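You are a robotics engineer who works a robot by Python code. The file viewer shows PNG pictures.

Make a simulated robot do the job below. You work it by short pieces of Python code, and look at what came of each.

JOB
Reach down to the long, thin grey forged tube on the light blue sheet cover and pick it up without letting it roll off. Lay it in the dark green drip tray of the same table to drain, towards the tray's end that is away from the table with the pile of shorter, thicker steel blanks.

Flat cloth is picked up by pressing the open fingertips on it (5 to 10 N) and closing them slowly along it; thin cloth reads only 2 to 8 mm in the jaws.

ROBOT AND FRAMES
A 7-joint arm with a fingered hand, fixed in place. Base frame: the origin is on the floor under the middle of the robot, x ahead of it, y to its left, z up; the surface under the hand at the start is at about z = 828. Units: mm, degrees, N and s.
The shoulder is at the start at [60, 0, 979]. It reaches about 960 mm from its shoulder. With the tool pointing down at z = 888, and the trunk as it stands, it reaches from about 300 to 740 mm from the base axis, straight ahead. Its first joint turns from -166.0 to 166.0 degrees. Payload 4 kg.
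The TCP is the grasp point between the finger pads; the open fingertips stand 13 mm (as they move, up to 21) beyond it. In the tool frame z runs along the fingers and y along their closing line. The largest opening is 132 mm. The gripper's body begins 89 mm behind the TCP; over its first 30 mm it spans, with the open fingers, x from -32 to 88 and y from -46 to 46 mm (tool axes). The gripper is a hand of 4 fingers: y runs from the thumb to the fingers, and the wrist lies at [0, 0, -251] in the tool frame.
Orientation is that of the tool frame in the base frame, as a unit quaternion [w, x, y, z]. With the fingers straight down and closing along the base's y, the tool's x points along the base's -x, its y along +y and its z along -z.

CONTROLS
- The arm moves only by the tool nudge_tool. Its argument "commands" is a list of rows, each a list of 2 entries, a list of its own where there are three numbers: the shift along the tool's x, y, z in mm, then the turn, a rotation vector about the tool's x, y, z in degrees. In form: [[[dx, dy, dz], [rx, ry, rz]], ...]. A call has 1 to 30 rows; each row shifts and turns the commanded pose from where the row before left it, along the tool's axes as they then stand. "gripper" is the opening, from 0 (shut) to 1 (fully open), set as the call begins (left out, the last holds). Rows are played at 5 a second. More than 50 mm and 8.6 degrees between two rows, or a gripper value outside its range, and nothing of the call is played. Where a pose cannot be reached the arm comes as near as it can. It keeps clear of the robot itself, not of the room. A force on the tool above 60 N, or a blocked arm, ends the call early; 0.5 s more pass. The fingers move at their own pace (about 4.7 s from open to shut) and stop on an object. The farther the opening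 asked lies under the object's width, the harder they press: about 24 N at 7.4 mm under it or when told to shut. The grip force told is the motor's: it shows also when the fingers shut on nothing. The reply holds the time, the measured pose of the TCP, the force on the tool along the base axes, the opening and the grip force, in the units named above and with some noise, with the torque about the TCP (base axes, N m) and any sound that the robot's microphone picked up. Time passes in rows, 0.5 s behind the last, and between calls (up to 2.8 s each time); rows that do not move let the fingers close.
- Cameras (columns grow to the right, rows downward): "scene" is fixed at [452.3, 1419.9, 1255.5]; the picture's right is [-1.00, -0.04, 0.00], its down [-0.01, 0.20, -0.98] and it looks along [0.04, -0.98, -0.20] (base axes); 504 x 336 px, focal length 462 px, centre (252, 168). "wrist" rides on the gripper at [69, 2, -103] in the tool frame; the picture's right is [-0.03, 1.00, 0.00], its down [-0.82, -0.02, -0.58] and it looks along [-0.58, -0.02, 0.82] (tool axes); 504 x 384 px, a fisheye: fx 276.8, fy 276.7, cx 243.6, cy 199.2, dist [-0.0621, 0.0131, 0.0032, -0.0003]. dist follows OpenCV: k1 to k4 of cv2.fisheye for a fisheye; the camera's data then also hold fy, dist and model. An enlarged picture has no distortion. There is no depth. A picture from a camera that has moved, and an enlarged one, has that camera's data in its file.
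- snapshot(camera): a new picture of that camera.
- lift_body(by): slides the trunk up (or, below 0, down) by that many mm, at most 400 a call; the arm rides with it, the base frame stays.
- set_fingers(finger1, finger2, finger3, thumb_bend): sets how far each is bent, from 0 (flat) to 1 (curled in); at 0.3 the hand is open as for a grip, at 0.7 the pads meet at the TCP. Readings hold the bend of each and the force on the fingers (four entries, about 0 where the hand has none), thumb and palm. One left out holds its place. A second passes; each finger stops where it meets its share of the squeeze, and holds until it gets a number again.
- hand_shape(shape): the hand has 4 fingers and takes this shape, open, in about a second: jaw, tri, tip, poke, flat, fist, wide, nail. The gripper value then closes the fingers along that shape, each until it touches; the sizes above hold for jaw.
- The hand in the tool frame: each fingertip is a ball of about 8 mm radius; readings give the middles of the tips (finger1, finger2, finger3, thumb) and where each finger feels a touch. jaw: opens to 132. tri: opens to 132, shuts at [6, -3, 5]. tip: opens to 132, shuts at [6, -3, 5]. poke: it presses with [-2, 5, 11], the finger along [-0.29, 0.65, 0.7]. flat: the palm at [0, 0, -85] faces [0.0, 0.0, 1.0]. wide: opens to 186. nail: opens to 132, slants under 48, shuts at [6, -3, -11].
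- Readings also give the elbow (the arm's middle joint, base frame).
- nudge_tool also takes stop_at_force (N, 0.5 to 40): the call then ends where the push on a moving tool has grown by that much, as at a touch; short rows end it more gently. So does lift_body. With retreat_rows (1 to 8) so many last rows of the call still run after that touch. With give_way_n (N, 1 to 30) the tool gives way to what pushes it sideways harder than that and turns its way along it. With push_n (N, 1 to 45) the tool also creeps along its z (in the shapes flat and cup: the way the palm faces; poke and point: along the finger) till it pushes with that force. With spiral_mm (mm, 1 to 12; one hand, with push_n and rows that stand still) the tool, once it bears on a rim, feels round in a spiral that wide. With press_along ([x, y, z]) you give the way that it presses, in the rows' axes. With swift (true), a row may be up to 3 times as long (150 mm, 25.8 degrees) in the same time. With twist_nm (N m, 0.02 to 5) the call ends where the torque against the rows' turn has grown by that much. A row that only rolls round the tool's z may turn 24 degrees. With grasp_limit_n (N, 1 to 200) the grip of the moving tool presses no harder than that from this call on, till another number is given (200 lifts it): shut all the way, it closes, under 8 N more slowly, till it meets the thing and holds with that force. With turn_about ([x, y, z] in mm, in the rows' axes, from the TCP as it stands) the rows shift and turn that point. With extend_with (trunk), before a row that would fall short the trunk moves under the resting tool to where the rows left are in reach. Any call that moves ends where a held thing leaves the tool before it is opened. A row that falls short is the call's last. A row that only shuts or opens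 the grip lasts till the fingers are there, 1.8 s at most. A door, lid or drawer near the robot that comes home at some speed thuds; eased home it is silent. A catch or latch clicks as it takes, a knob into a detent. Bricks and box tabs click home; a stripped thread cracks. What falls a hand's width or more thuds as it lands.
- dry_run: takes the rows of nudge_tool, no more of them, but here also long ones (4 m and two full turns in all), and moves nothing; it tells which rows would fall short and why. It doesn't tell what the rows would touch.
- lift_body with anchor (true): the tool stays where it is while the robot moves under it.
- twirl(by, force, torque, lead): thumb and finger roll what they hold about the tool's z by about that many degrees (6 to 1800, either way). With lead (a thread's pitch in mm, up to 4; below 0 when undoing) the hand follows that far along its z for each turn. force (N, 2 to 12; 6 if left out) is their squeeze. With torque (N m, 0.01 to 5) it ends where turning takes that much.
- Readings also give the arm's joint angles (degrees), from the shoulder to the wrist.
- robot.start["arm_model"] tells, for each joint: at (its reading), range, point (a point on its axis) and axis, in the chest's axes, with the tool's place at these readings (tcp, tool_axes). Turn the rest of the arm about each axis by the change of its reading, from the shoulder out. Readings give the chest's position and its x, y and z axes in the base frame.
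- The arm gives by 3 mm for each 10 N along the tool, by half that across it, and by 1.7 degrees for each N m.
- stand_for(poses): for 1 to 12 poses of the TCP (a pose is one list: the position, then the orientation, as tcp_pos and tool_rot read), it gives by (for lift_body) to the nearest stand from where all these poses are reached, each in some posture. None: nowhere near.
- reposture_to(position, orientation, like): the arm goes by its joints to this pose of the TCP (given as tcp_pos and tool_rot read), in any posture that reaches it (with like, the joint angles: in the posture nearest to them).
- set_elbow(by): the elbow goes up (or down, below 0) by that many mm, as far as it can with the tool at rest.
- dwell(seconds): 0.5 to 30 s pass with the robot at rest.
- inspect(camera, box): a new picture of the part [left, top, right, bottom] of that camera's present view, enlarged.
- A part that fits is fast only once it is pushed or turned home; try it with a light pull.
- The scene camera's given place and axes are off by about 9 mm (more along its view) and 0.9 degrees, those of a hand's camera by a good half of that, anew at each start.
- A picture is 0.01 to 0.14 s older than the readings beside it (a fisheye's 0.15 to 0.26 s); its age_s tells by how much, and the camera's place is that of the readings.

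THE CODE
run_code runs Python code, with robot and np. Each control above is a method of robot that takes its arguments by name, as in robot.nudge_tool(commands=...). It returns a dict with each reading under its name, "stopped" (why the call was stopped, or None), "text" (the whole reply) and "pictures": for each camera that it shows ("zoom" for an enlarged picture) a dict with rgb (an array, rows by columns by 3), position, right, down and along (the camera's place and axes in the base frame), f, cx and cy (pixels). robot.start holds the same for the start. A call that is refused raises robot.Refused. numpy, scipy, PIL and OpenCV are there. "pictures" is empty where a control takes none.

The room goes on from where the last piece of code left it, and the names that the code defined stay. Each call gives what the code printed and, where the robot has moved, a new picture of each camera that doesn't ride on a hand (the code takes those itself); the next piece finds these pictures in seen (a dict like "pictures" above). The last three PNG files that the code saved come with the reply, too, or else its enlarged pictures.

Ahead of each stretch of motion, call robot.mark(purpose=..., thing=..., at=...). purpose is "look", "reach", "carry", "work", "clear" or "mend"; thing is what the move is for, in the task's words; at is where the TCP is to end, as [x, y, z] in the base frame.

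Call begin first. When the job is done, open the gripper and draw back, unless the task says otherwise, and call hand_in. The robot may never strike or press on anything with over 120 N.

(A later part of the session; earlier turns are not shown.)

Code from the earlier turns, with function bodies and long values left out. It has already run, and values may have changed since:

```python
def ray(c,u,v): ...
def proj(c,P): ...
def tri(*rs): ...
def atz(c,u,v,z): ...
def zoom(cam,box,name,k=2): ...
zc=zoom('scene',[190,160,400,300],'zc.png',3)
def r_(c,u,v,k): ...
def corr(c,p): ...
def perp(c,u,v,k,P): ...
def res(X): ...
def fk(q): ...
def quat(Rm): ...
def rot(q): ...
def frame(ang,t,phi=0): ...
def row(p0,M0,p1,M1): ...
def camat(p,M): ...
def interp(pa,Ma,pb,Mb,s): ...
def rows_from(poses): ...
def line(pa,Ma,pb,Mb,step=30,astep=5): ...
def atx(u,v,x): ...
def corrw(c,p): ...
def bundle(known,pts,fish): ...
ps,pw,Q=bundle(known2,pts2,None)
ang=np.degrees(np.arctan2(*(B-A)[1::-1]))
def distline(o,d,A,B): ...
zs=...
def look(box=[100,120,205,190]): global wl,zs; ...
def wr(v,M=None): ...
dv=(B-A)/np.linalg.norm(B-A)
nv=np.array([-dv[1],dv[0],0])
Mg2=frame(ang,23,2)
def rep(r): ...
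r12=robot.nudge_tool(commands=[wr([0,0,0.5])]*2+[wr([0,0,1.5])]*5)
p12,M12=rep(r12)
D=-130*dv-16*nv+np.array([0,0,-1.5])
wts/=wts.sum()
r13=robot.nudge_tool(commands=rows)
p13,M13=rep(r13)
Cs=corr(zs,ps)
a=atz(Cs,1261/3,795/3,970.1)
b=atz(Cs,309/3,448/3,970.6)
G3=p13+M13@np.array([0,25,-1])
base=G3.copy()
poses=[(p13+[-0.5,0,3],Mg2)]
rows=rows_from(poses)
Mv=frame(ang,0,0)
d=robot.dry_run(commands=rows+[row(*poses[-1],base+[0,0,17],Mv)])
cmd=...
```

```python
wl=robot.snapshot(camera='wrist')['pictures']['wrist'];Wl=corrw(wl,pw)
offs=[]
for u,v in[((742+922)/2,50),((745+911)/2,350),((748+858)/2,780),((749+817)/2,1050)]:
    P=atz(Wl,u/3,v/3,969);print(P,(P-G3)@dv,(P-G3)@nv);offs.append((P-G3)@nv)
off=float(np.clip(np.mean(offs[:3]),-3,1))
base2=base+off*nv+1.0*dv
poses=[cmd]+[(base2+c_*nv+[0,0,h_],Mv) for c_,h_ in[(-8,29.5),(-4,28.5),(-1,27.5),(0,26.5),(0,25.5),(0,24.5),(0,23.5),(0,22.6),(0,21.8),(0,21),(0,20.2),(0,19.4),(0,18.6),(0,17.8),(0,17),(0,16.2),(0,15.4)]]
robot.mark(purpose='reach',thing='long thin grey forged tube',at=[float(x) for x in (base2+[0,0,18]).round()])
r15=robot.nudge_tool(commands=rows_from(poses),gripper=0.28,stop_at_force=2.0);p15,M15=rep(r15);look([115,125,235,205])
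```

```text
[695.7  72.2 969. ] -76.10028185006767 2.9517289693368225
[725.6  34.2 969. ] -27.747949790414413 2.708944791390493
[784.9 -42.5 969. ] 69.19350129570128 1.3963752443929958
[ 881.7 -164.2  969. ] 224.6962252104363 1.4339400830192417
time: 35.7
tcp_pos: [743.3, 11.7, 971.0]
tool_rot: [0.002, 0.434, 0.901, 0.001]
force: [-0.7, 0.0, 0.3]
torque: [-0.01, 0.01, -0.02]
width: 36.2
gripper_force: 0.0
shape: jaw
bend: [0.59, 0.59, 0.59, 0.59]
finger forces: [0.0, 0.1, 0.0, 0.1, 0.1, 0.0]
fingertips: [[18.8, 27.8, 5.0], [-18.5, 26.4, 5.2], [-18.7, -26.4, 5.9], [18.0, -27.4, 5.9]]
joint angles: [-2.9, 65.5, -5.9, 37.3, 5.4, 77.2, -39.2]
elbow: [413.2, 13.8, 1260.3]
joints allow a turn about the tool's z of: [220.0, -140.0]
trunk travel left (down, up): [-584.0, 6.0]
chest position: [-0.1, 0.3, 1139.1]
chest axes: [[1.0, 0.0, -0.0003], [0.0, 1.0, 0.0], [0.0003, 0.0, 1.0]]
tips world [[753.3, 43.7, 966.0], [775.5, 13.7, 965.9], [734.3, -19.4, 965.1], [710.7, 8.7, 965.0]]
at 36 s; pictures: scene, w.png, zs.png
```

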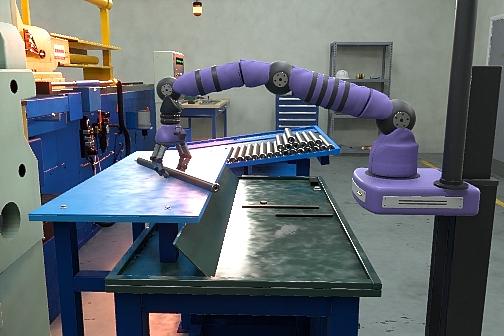

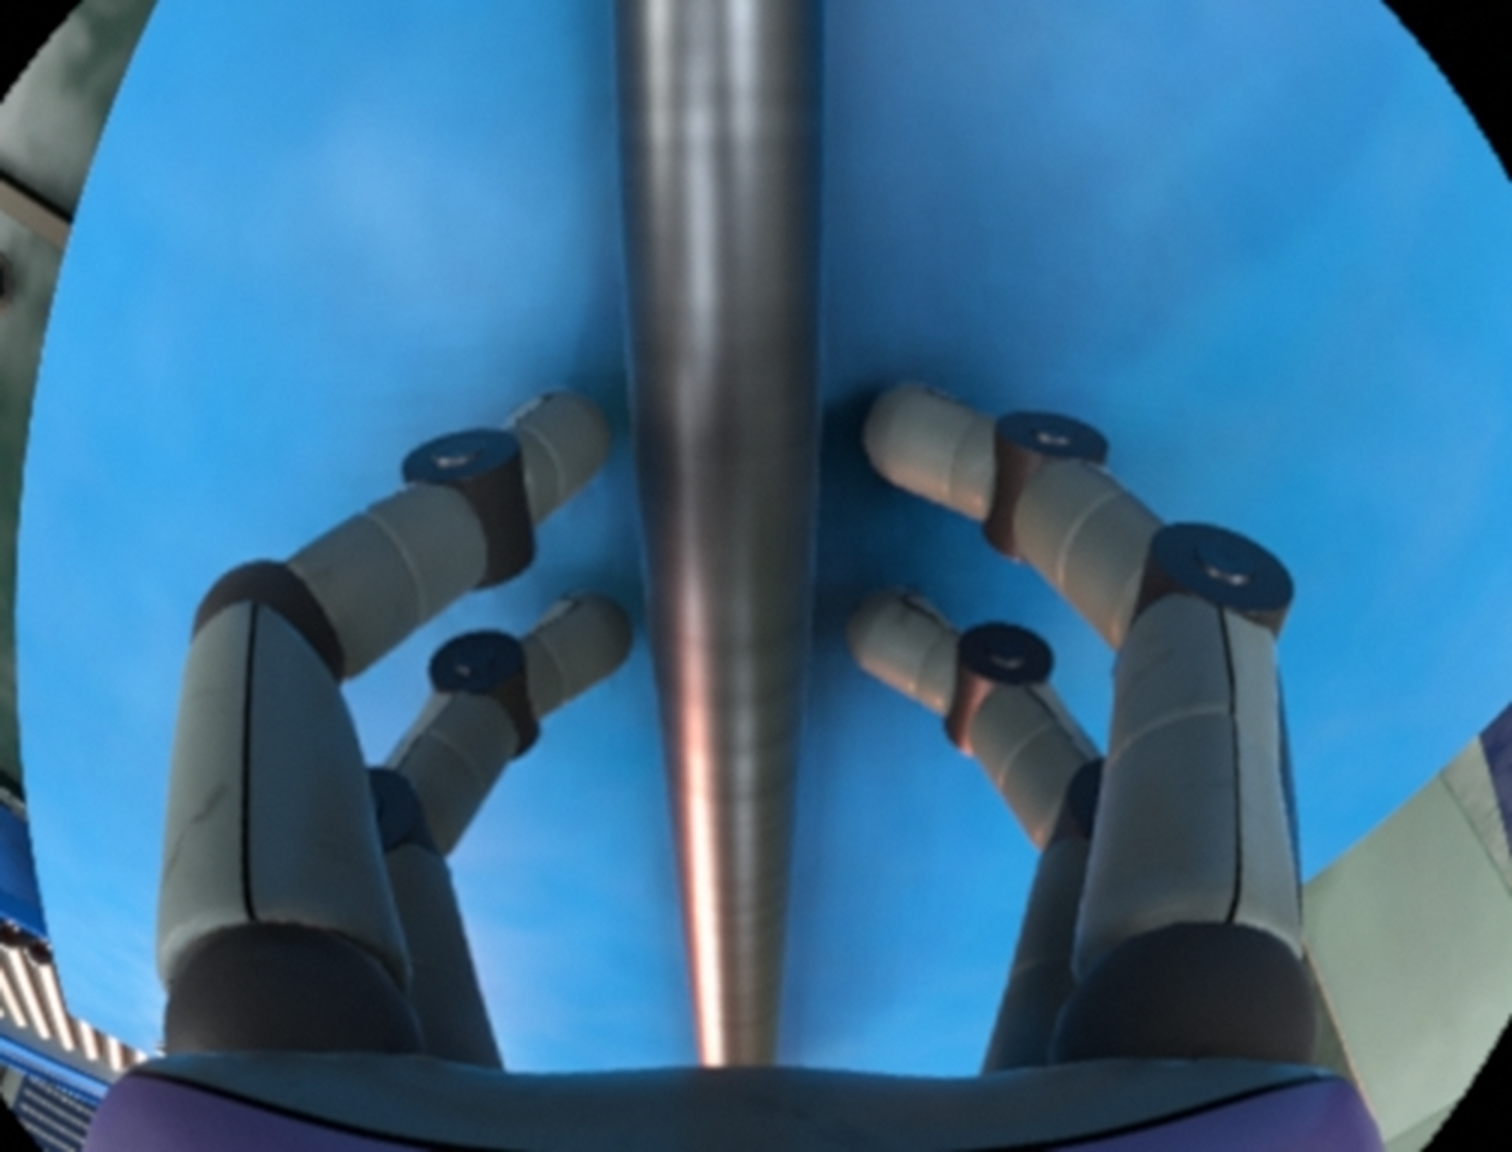

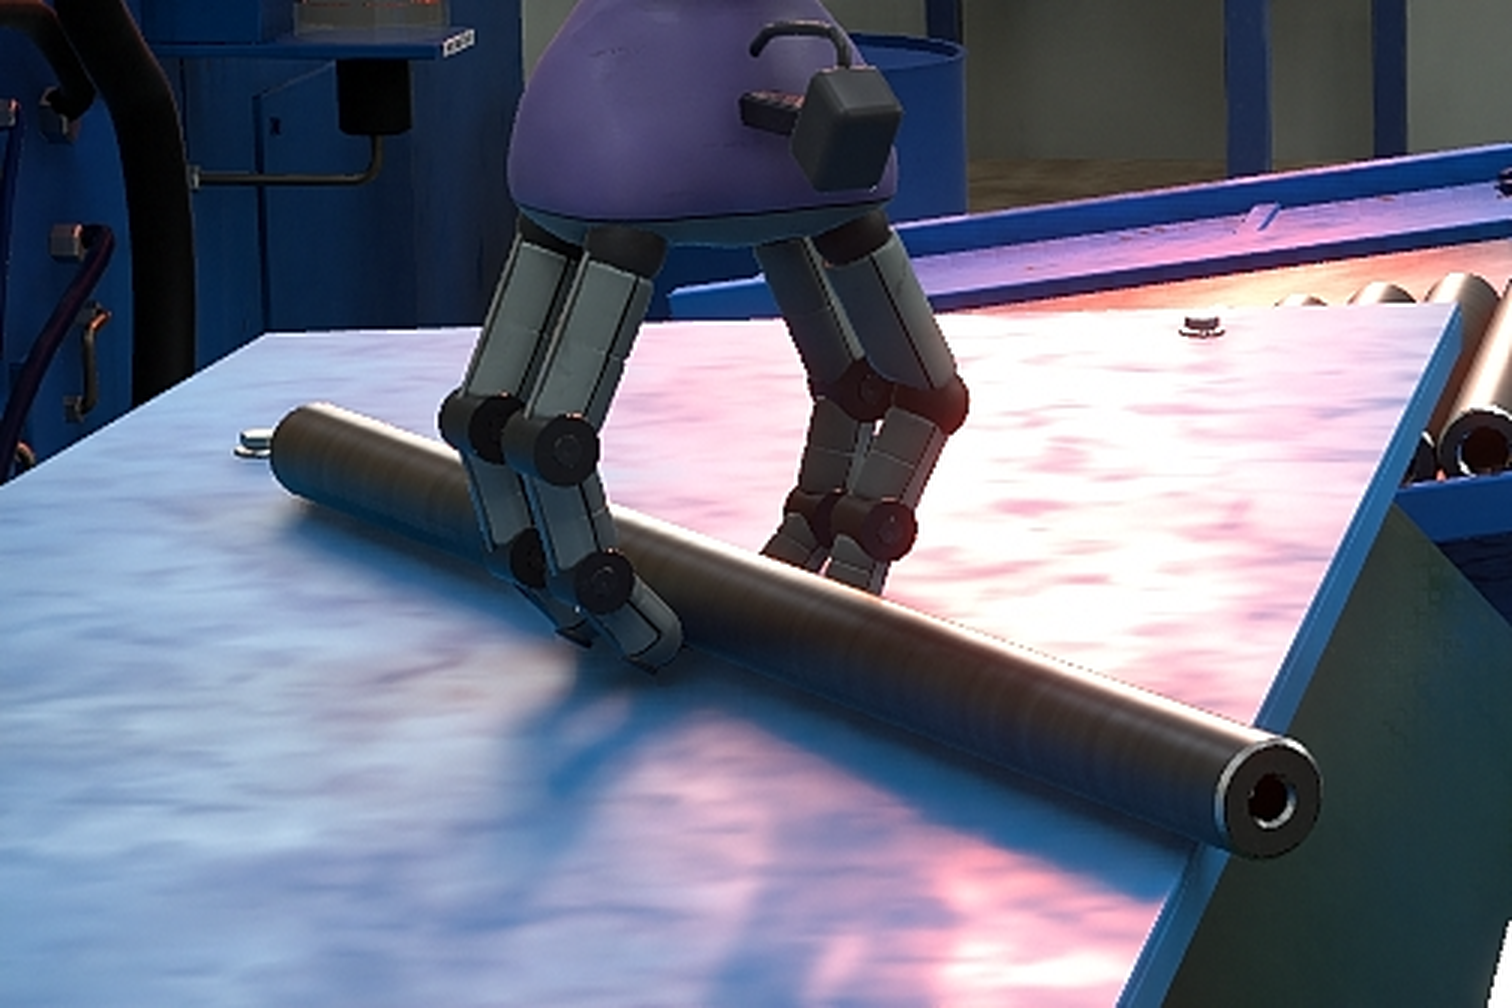

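```python
Mg=Mv
r16=robot.nudge_tool(commands=[[[0,-0.6,0.7],[0,0,0]]]*2+[[[0,0,0.6],[0,0,0]]]*5,stop_at_force=1.5);p16,M16=rep(r16)
r17=robot.nudge_tool(commands=[[[0,0,0],[0,0,0]]]*2,gripper=0.0);p17,M17=rep(r17);look([115,125,235,205])
```

```text
time: 37.3
tcp_pos: [742.2, 12.0, 969.9]
tool_rot: [0.002, 0.434, 0.901, -0.001]
force: [-0.2, 0.0, 0.9]
torque: [-0.04, -0.01, 0.02]
width: 38.4
gripper_force: 0.0
shape: jaw
bend: [0.59, 0.59, 0.59, 0.58]
finger forces: [0.0, 0.0, 1.1, 0.1, 0.1, 0.0]
fingertips: [[18.8, 27.8, 5.0], [-18.5, 26.4, 5.2], [-18.7, -26.4, 5.9], [17.6, -26.8, 5.1]]
touch: [-, -, [-15.9, -26.0, 14.7], -]
joint angles: [-2.9, 65.3, -5.9, 38.0, 5.3, 76.7, -39.3]
elbow: [412.6, 12.1, 1259.7]
joints allow a turn about the tool's z of: [220.0, -140.0]
trunk travel left (down, up): [-584.0, 6.0]
chest position: [-0.2, 0.3, 1139.1]
chest axes: [[1.0, 0.0, -0.0002], [0.0, 1.0, 0.0], [0.0002, 0.0, 1.0]]
stopped in row 5: the force on the tool changed by as much as was asked; the commanded pose now lies on the row's line, as far along as the tool got
tips world [[752.2, 44.0, 964.8], [774.4, 14.0, 964.8], [733.2, -19.1, 964.1], [710.3, 9.0, 964.7]]
time: 39.3
tcp_pos: [743.2, 12.2, 968.4]
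tool_rot: [0.002, 0.434, 0.901, 0.0]
force: [1.6, 0.3, -2.9]
mean force: [-0.09, -0.19, 0.19]
torque: [0.0, -0.05, -0.01]
width: 23.6
gripper_force: 24.0
shape: jaw
bend: [0.65, 0.65, 0.64, 0.63]
finger forces: [22.9, 23.5, 23.8, 0.0, 20.1, 0.1]
fingertips: [[18.5, 17.6, 4.2], [-18.2, 16.0, 3.5], [-18.2, -18.0, 4.8], [17.7, -17.7, 4.0]]
touch: [[18.8, 12.4, 2.8], [-17.1, 13.7, 5.4], [-18.2, -14.7, 5.3], [18.1, -13.0, 3.8]]
joint angles: [-2.9, 65.0, -5.9, 38.7, 5.3, 76.2, -39.3]
elbow: [411.0, 15.0, 1262.3]
joints allow a turn about the tool's z of: [220.0, -140.0]
trunk travel left (down, up): [-584.0, 6.0]
chest position: [2.1, 0.4, 1139.9]
chest axes: [[1.0, 0.0, -0.0008], [0.0, 1.0, -0.0001], [0.0008, 0.0001, 1.0]]
tips world [[745.4, 37.6, 964.2], [767.1, 7.9, 965.0], [740.5, -13.3, 963.6], [718.3, 15.0, 964.3]]
at 39 s; pictures: scene, w.png, zs.png
```

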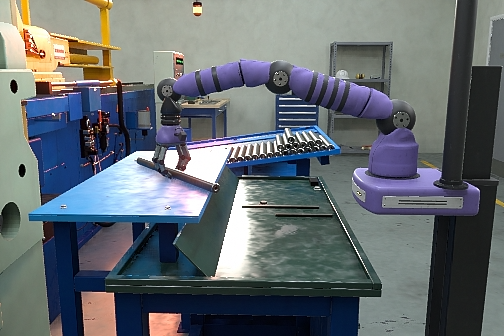

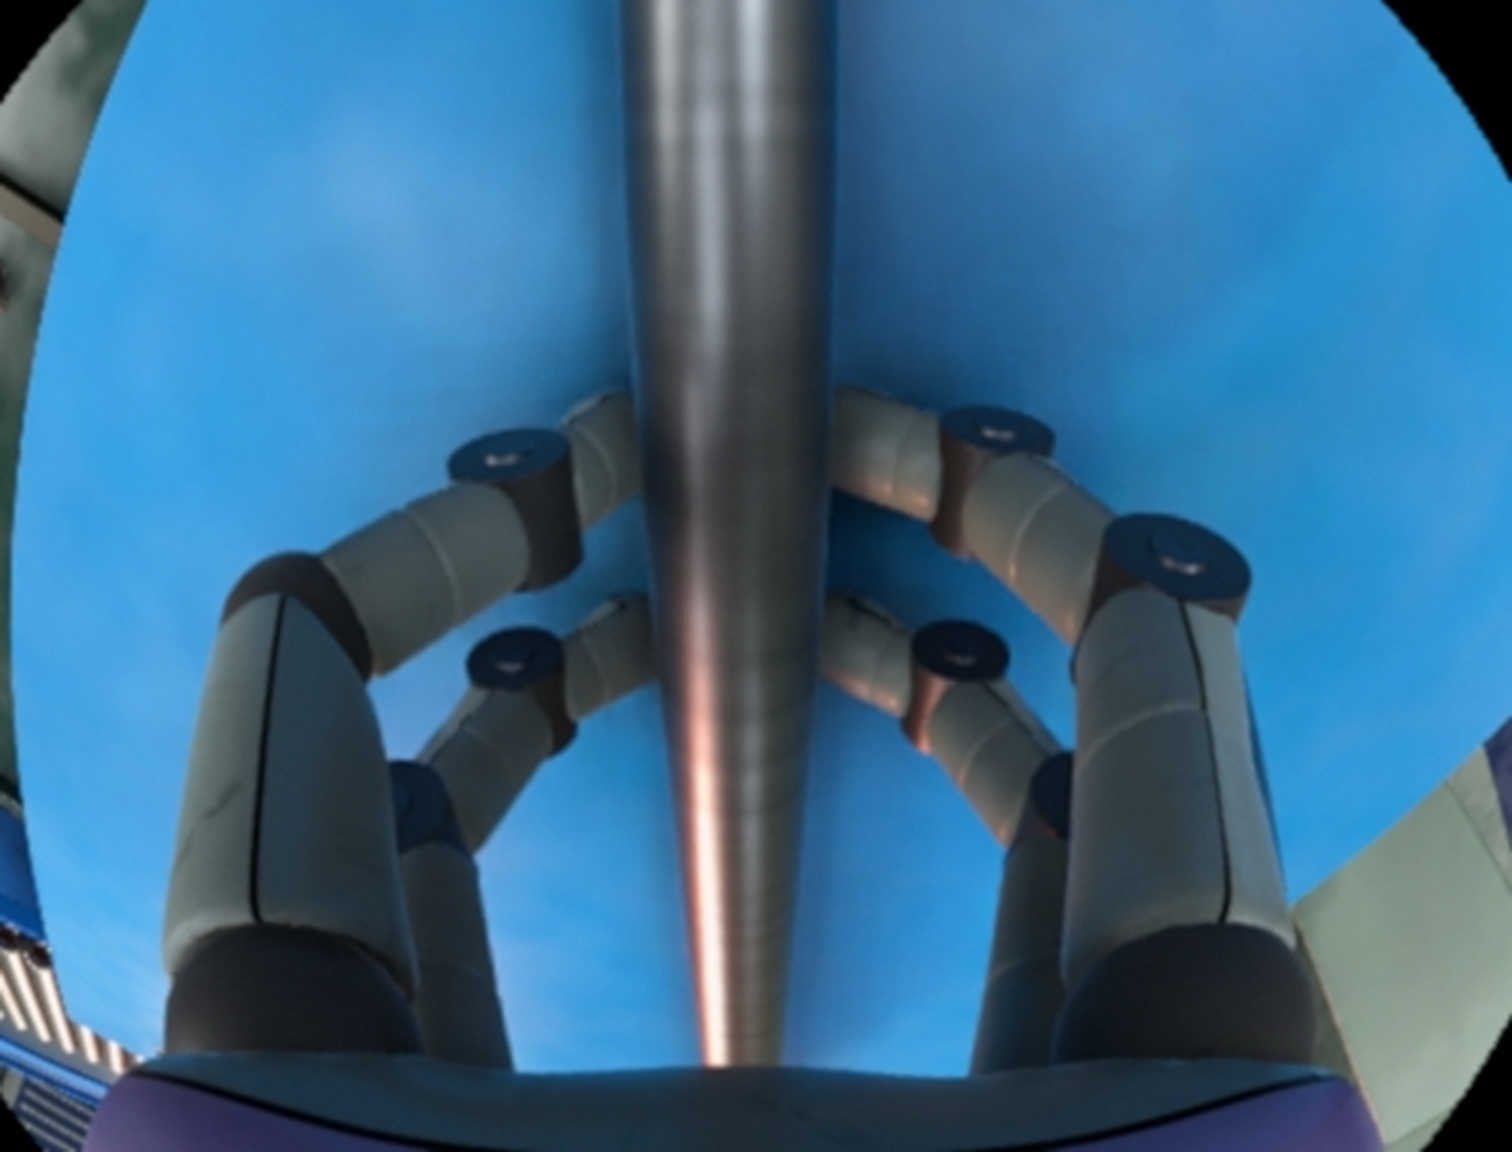

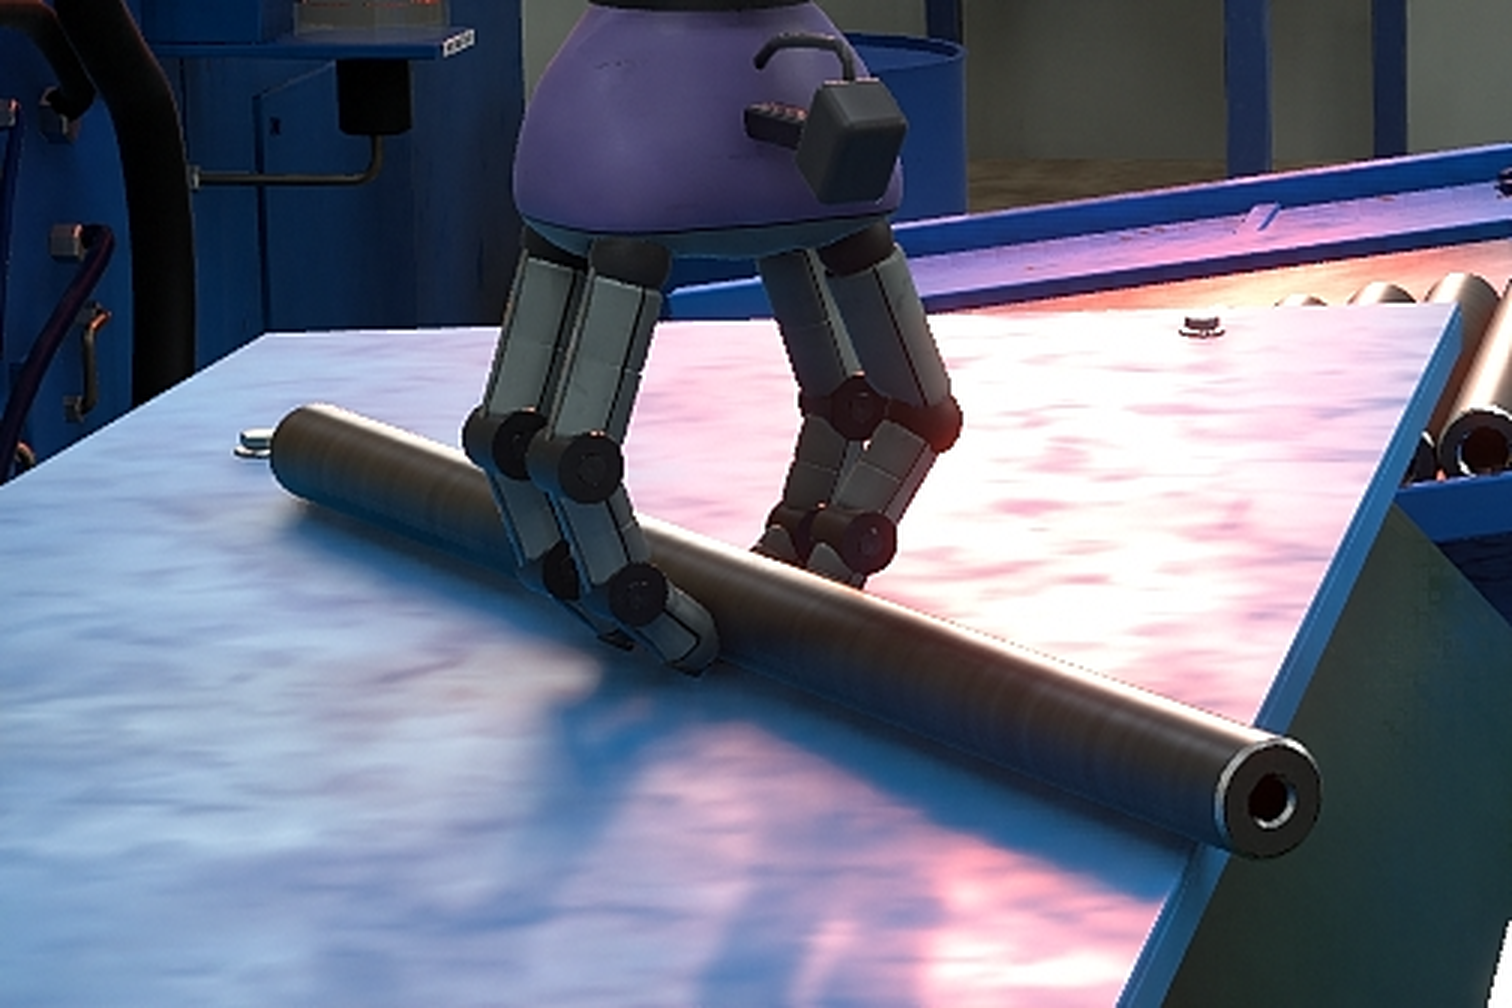

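```python
robot.mark(purpose='carry',thing='long thin grey forged tube',at=[397,226,841])
steps=[[0,0,2],[0,0,3],[0,0,4],[0,0,5],[0,0,7],[-1,1,8],[-3,2,8],[-4,3,6],[-3,2,3]]
r18=robot.nudge_tool(commands=[wr(s) for s in steps]);p18,M18=rep(r18);look([115,115,235,205])
cmd=(p16+np.sum(steps,0),Mv)
```

```text
time: 42.3
tcp_pos: [731.1, 19.8, 1016.6]
tool_rot: [0.0, 0.434, 0.901, 0.0]
force: [0.6, 0.3, -19.5]
torque: [-0.13, -0.04, 0.03]
width: 8.5
gripper_force: 23.8
shape: jaw
bend: [0.73, 0.72, 0.72, 0.68]
finger forces: [18.1, 0.1, 0.1, 0.0, 0.1, 0.0]
fingertips: [[17.6, 4.2, 1.0], [-17.5, 6.1, 2.2], [-18.7, -4.0, 2.2], [18.6, -5.9, 1.5]]
touch: [[17.3, 6.6, -6.5], -, -, -]
joint angles: [-3.7, 59.5, -5.8, 41.4, 5.0, 79.0, -38.7]
elbow: [395.0, 16.1, 1294.4]
joints allow a turn about the tool's z of: [220.0, -140.0]
trunk travel left (down, up): [-584.0, 6.0]
chest position: [1.3, -0.2, 1138.8]
chest axes: [[1.0, 0.0, -0.0018], [0.0, 1.0, -0.0001], [0.0018, 0.0001, 1.0]]
tips world [[723.4, 36.2, 1015.6], [746.8, 9.9, 1014.4], [739.6, 2.7, 1014.4], [714.9, 30.7, 1015.1]]
at 42 s; pictures: scene, w.png, zs.png
```

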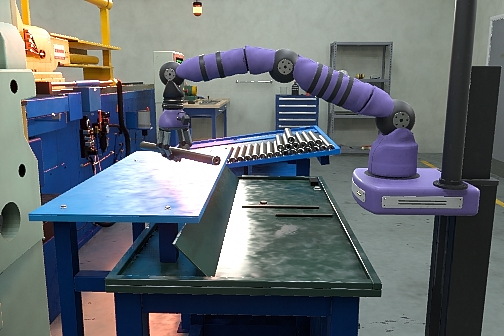

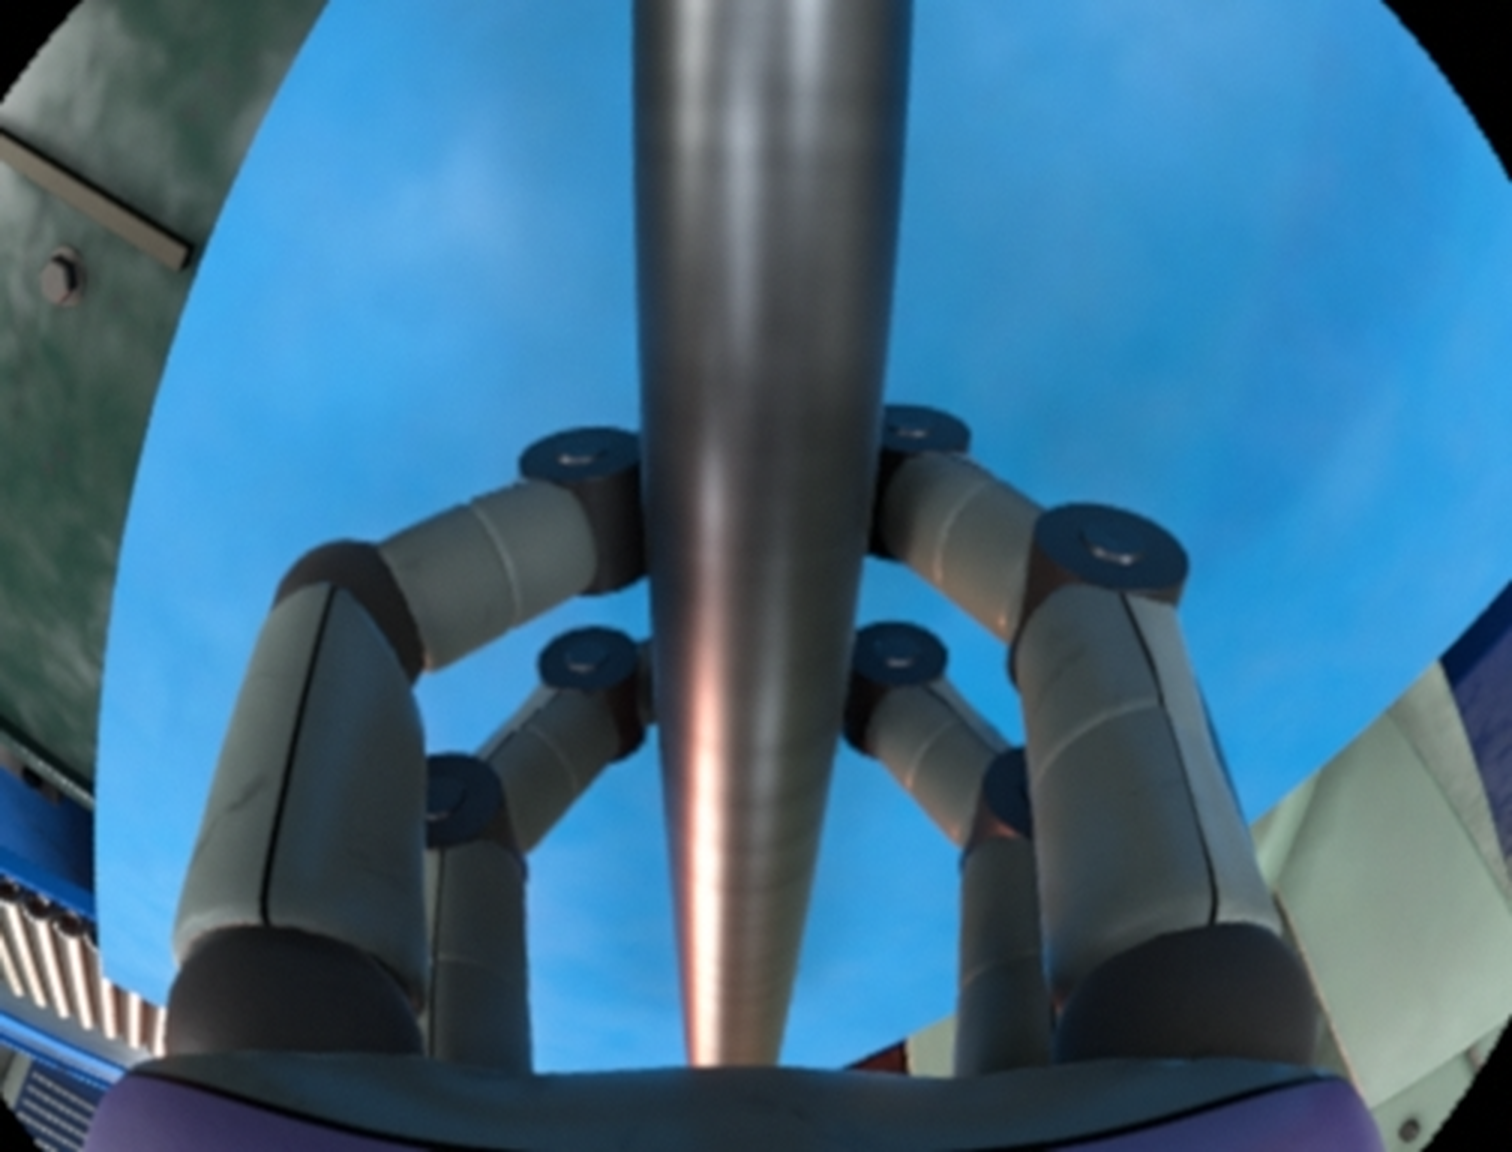

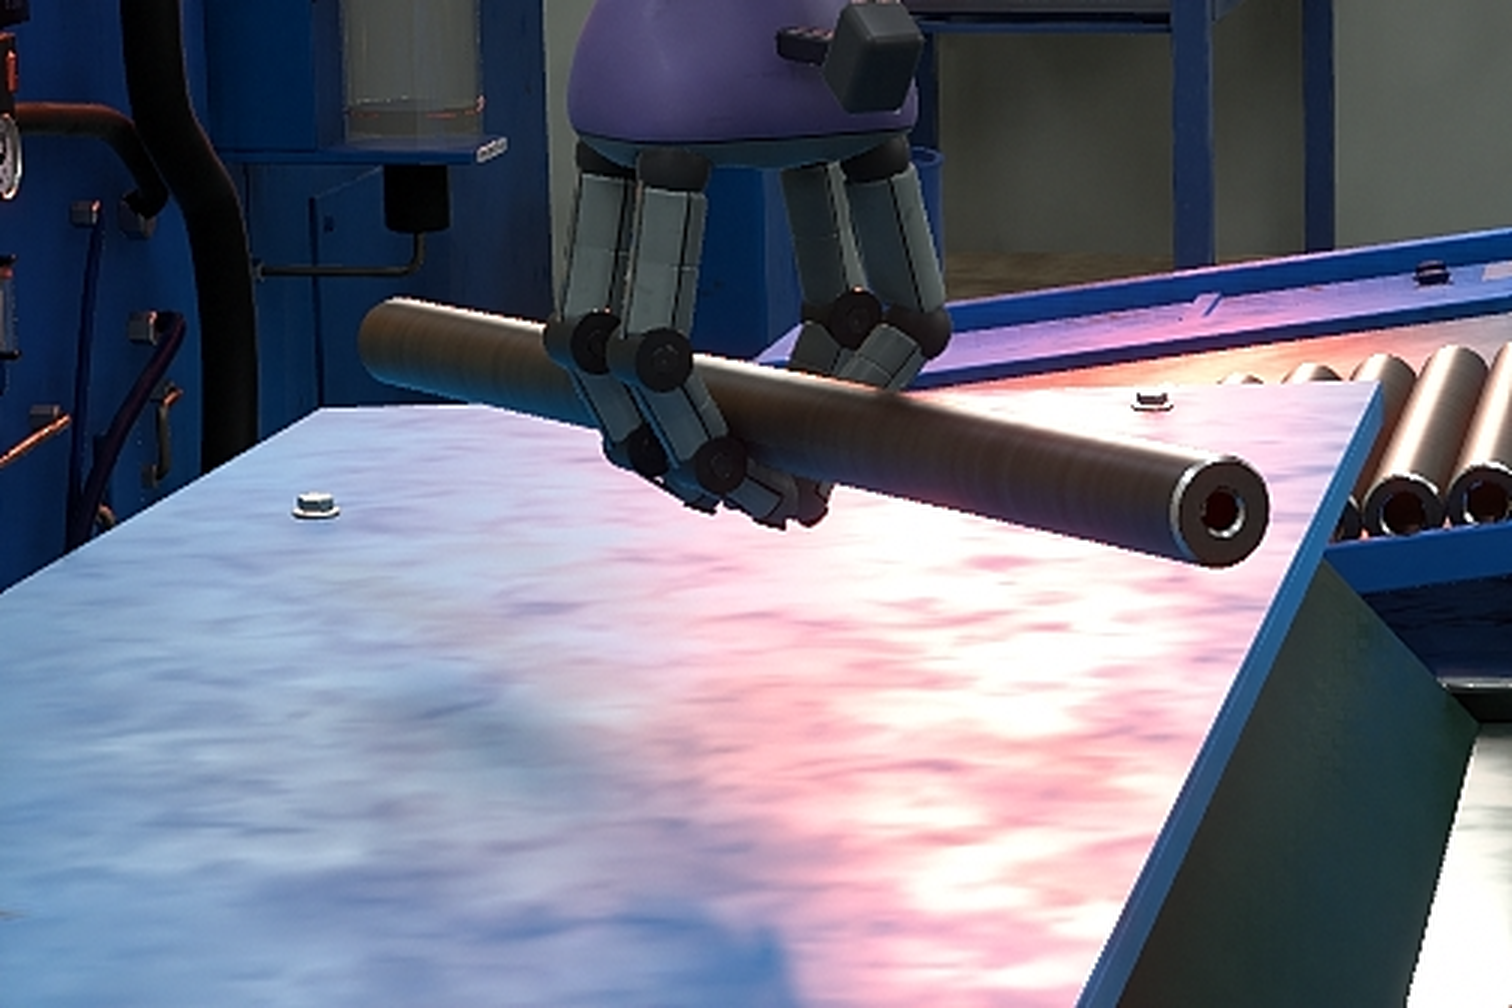

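```python
def ends(p,M,c,ua,va,ub,vb):
    C=corr(c,ps);out=[]
    for u,v in[(ua,va),(ub,vb)]:
        o,d=ray(C,u/3,v/3);n=M[:,1];P=o+d*((p-o)@n)/(d@n);out.append((M.T@(P-p)).round(1))
    return out
print(ends(p18,M18,zs,1221,510,398,340))
r19=robot.dwell(seconds=0.7);p19,M19=rep(r19);look([115,115,235,205])
```

```text
[array([237.5,  -0. , -28. ]), array([-233.6,   -0. ,  -12. ])]
time: 43.0
tcp_pos: [730.9, 19.7, 1016.8]
tool_rot: [0.0, 0.434, 0.901, 0.0]
force: [-0.2, -0.2, -19.3]
mean force: [-0.27, -0.06, -19.59]
torque: [-0.03, 0.0, 0.03]
width: 8.4
gripper_force: 23.7
shape: jaw
bend: [0.73, 0.72, 0.72, 0.68]
finger forces: [17.7, 0.1, 0.1, 0.0, 0.0, 0.0]
fingertips: [[17.6, 4.2, 1.0], [-17.5, 6.1, 2.2], [-18.7, -4.0, 2.2], [18.6, -5.9, 1.5]]
touch: [[18.2, 7.4, -5.8], -, -, -]
joint angles: [-3.7, 59.5, -5.8, 41.4, 5.0, 79.0, -38.7]
elbow: [395.0, 16.1, 1294.4]
trunk travel left (down, up): [-584.0, 6.0]
chest position: [1.3, -0.2, 1138.8]
chest axes: [[1.0, 0.0, -0.0017], [0.0, 1.0, -0.0001], [0.0017, 0.0001, 1.0]]
tips world [[723.2, 36.1, 1015.8], [746.6, 9.8, 1014.6], [739.4, 2.6, 1014.6], [714.7, 30.6, 1015.3]]
at 43 s; pictures: scene, w.png, zs.png
```

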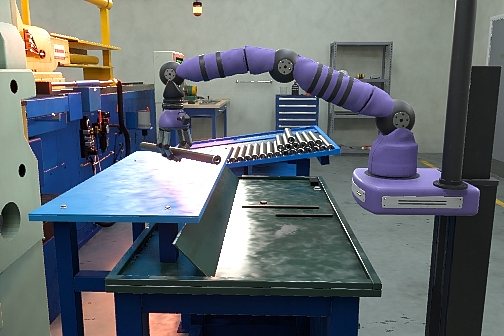

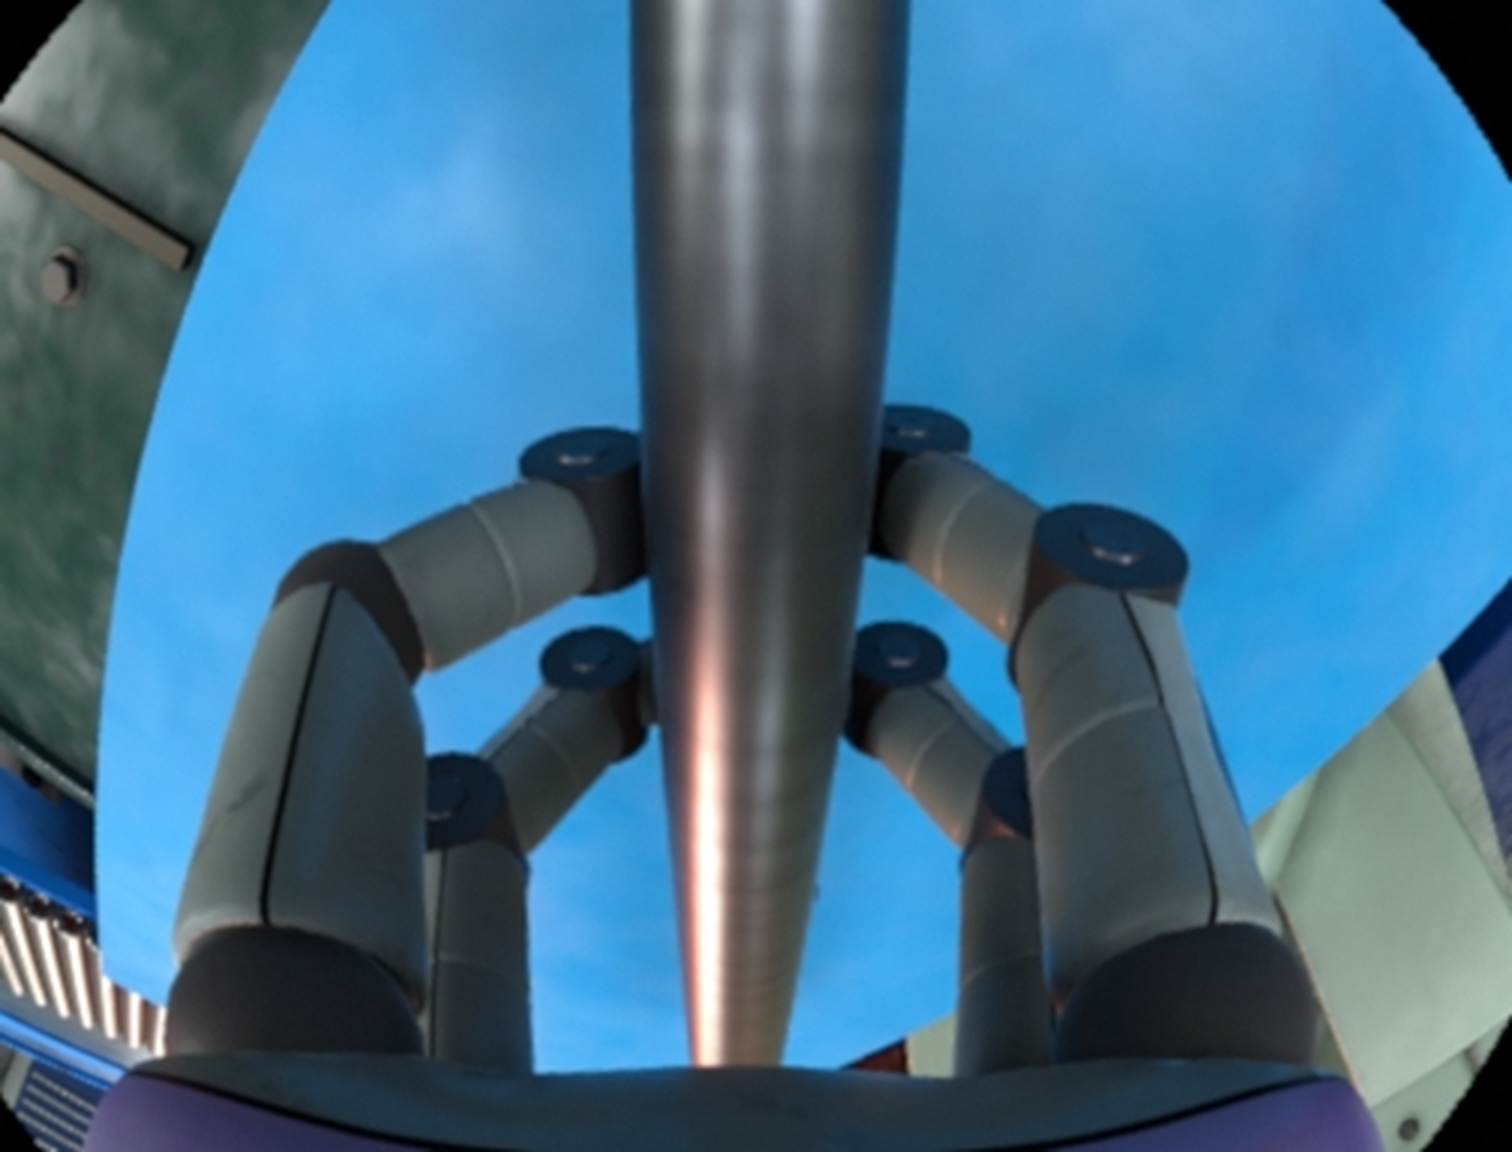

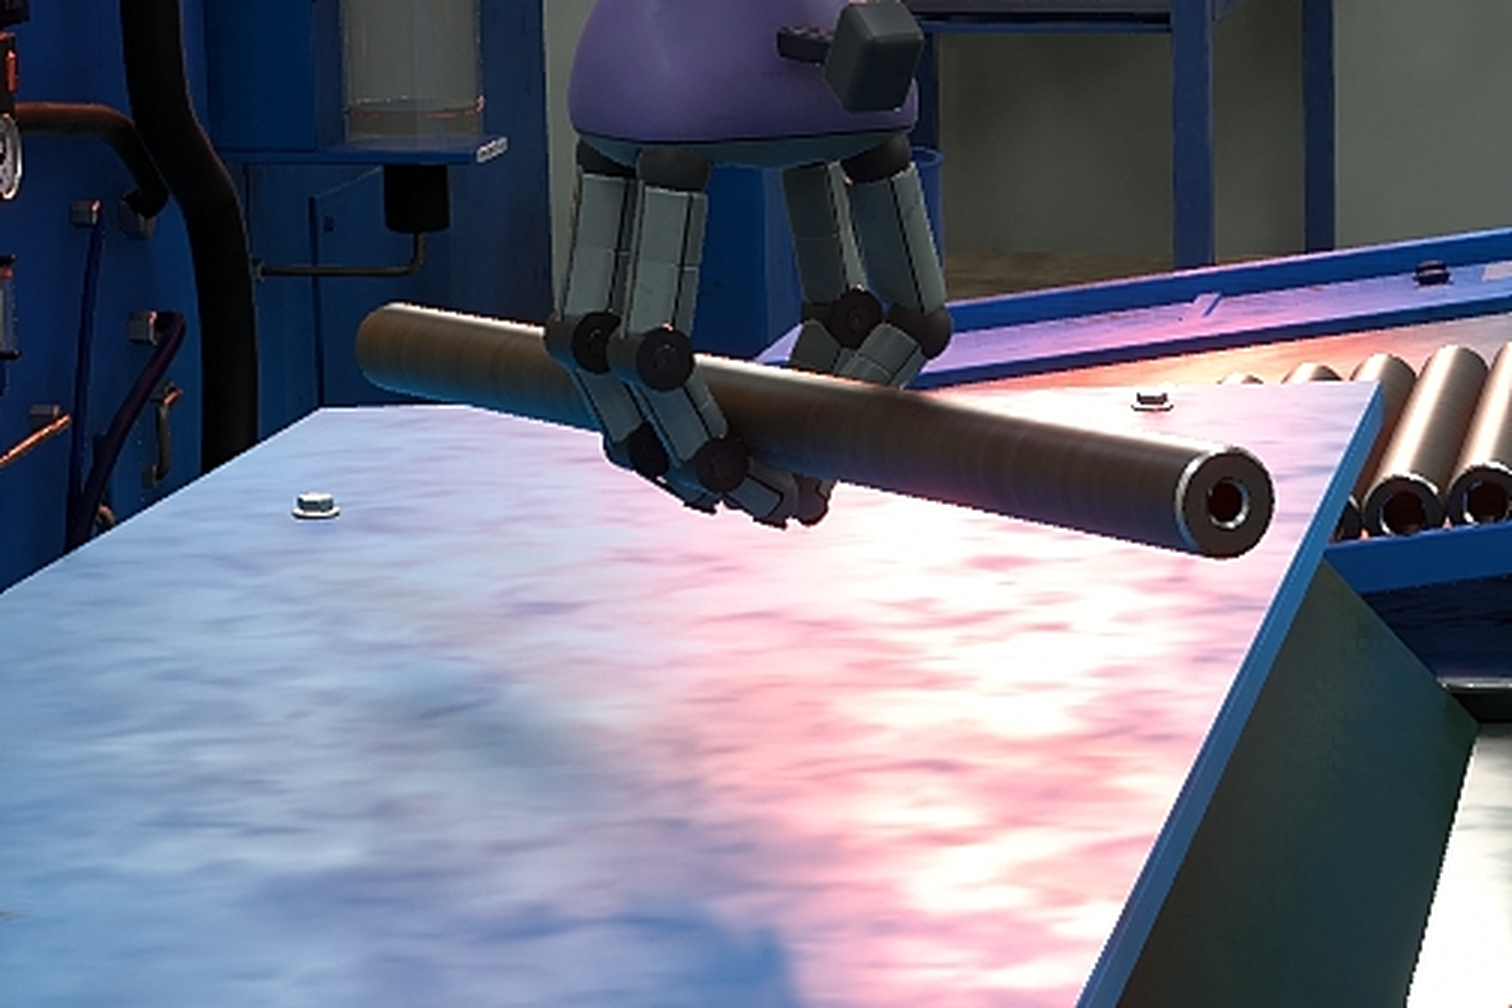

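```python
print(ends(p19,M19,zs,1226,502,395,346))
C=corr(zc,ps)
for n,u,v,z in [('slope foot',270,470,828),('rim inner +y,-x',1296,857,843),('rim inner +y',181,840,843),('rim floor -x',1268,850,828)]: print(n,atz(C,u/3,v/3,z))
ps_=cmd[0].copy();ps_[2]=1016.5
tgt=np.array([397,226,880.])
dirh=(tgt-ps_)*[1,1,0];L=np.linalg.norm(dirh);dirh/=L
# level stretch, rounded corner, straight descent
rad=75
pts_=[ps_+dirh*s for s in np.linspace(0,L-rad,200)]
pts_+=[ps_+dirh*(L-rad+rad*np.sin(a))+[0,0,-rad*(1-np.cos(a))] for a in np.linspace(0,np.pi/2,80)[1:]]
pts_+=[np.array([tgt[0],tgt[1],z]) for z in np.linspace(ps_[2]-rad,tgt[2],40)[1:]]
pts_=np.array(pts_);S=np.r_[0,np.cumsum(np.linalg.norm(np.diff(pts_,axis=0),axis=1))]
n=30;v=np.minimum(1,np.minimum((np.arange(n)+0.7)/6,(n-np.arange(n)-0.3)/9));sv=np.r_[0,np.cumsum(v)]/v.sum()*S[-1]
poses=[]
for s in sv:
    p=np.array([np.interp(s,S,pts_[:,i]) for i in range(3)]);f=min(1,s/(L-20));f=f*f*(3-2*f)
    poses.append((p,frame(ang+(-61.5-ang)*f,0,0)))
for p,M in poses[14:26]: print(p.round(),(p+M@[-258,12,8]).round())
rows=rows_from(poses)
d=robot.dry_run(commands=rows);print(d['text'])
print(robot.dry_run(commands=[row(*poses[0],*poses[16]),row(*poses[16],*poses[-1]),[[0,0,42],[0,0,0]],[[0,0,-220],[0,0,0]]])['text'])
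if 'every row is in reach' in d['text'] and all((p+M@[-258,12,8])[0]<590 or (p+M@[-258,12,8])[2]>990 for p,M in poses):
    robot.mark(purpose='carry',thing='long thin grey forged tube',at=[397,226,842])
    r20=robot.nudge_tool(commands=rows);p20,M20=rep(r20);cmd=poses[-1];look([200,165,400,300])
```

```text
[array([239.3,   0. , -30. ]), array([-236.6,    0. ,   -9.5])]
slope foot [564.9  93.3 828. ]
rim inner +y,-x [230.1 486.1 843. ]
rim inner +y [559.4 485.2 843. ]
rim floor -x [229.6 448.6 828. ]
[ 524.  148. 1016.] [ 669.  -67. 1008.]
[ 506.  159. 1016.] [ 647.  -57. 1008.]
[ 487.  170. 1016.] [ 626.  -47. 1008.]
[ 469.  182. 1016.] [ 606.  -37. 1008.]
[ 450.  193. 1016.] [ 586.  -27. 1008.]
[ 433.  204. 1009.] [ 567.  -17. 1001.]
[418. 213. 997.] [551.  -8. 989.]
[406. 220. 980.] [540.  -1. 972.]
[399. 225. 961.] [533.   4. 953.]
[397. 226. 942.] [531.   5. 934.]
[397. 226. 926.] [531.   5. 918.]
[397. 226. 913.] [531.   5. 905.]
every row is in reach
fingertips at the last pose, as now bent (base frame): [[391.0, 243.0, 878.0], [410.0, 212.0, 877.0], [401.0, 208.0, 877.0], [383.0, 239.0, 878.0]]
every row is in reach
fingertips at the last pose, as now bent (base frame): [[391.0, 243.0, 1056.0], [410.0, 212.0, 1055.0], [401.0, 208.0, 1055.0], [383.0, 239.0, 1056.0]]
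time: 50.1
tcp_pos: [395.8, 225.7, 878.9]
tool_rot: [0.0, 0.508, 0.861, 0.001]
force: [0.4, -0.3, -19.3]
torque: [-0.06, 0.01, -0.01]
width: 8.2
gripper_force: 23.6
shape: jaw
bend: [0.73, 0.72, 0.72, 0.68]
finger forces: [17.8, 0.0, 0.0, 0.0, 0.0, 0.0]
fingertips: [[18.4, 3.6, 0.8], [-18.3, 5.3, 3.4], [-18.7, -4.0, 2.2], [18.6, -5.9, 1.5]]
touch: [[17.8, 6.4, -5.5], -, -, -]
joint angles: [-36.9, 34.7, -3.7, 122.6, 5.4, 22.7, 0.0]
elbow: [256.7, 143.5, 1424.1]
joints allow a turn about the tool's z of: [230.0, -240.0]
trunk travel left (down, up): [-584.0, 6.0]
chest position: [2.0, 0.4, 1138.8]
chest axes: [[1.0, 0.0, -0.0011], [0.0, 1.0, -0.0006], [0.0011, 0.0006, 1.0]]
tips world [[390.1, 243.5, 878.1], [409.3, 212.3, 875.5], [401.3, 207.4, 876.7], [381.6, 239.1, 877.4]]
at 50 s; pictures: scene, w.png, zs.png
```

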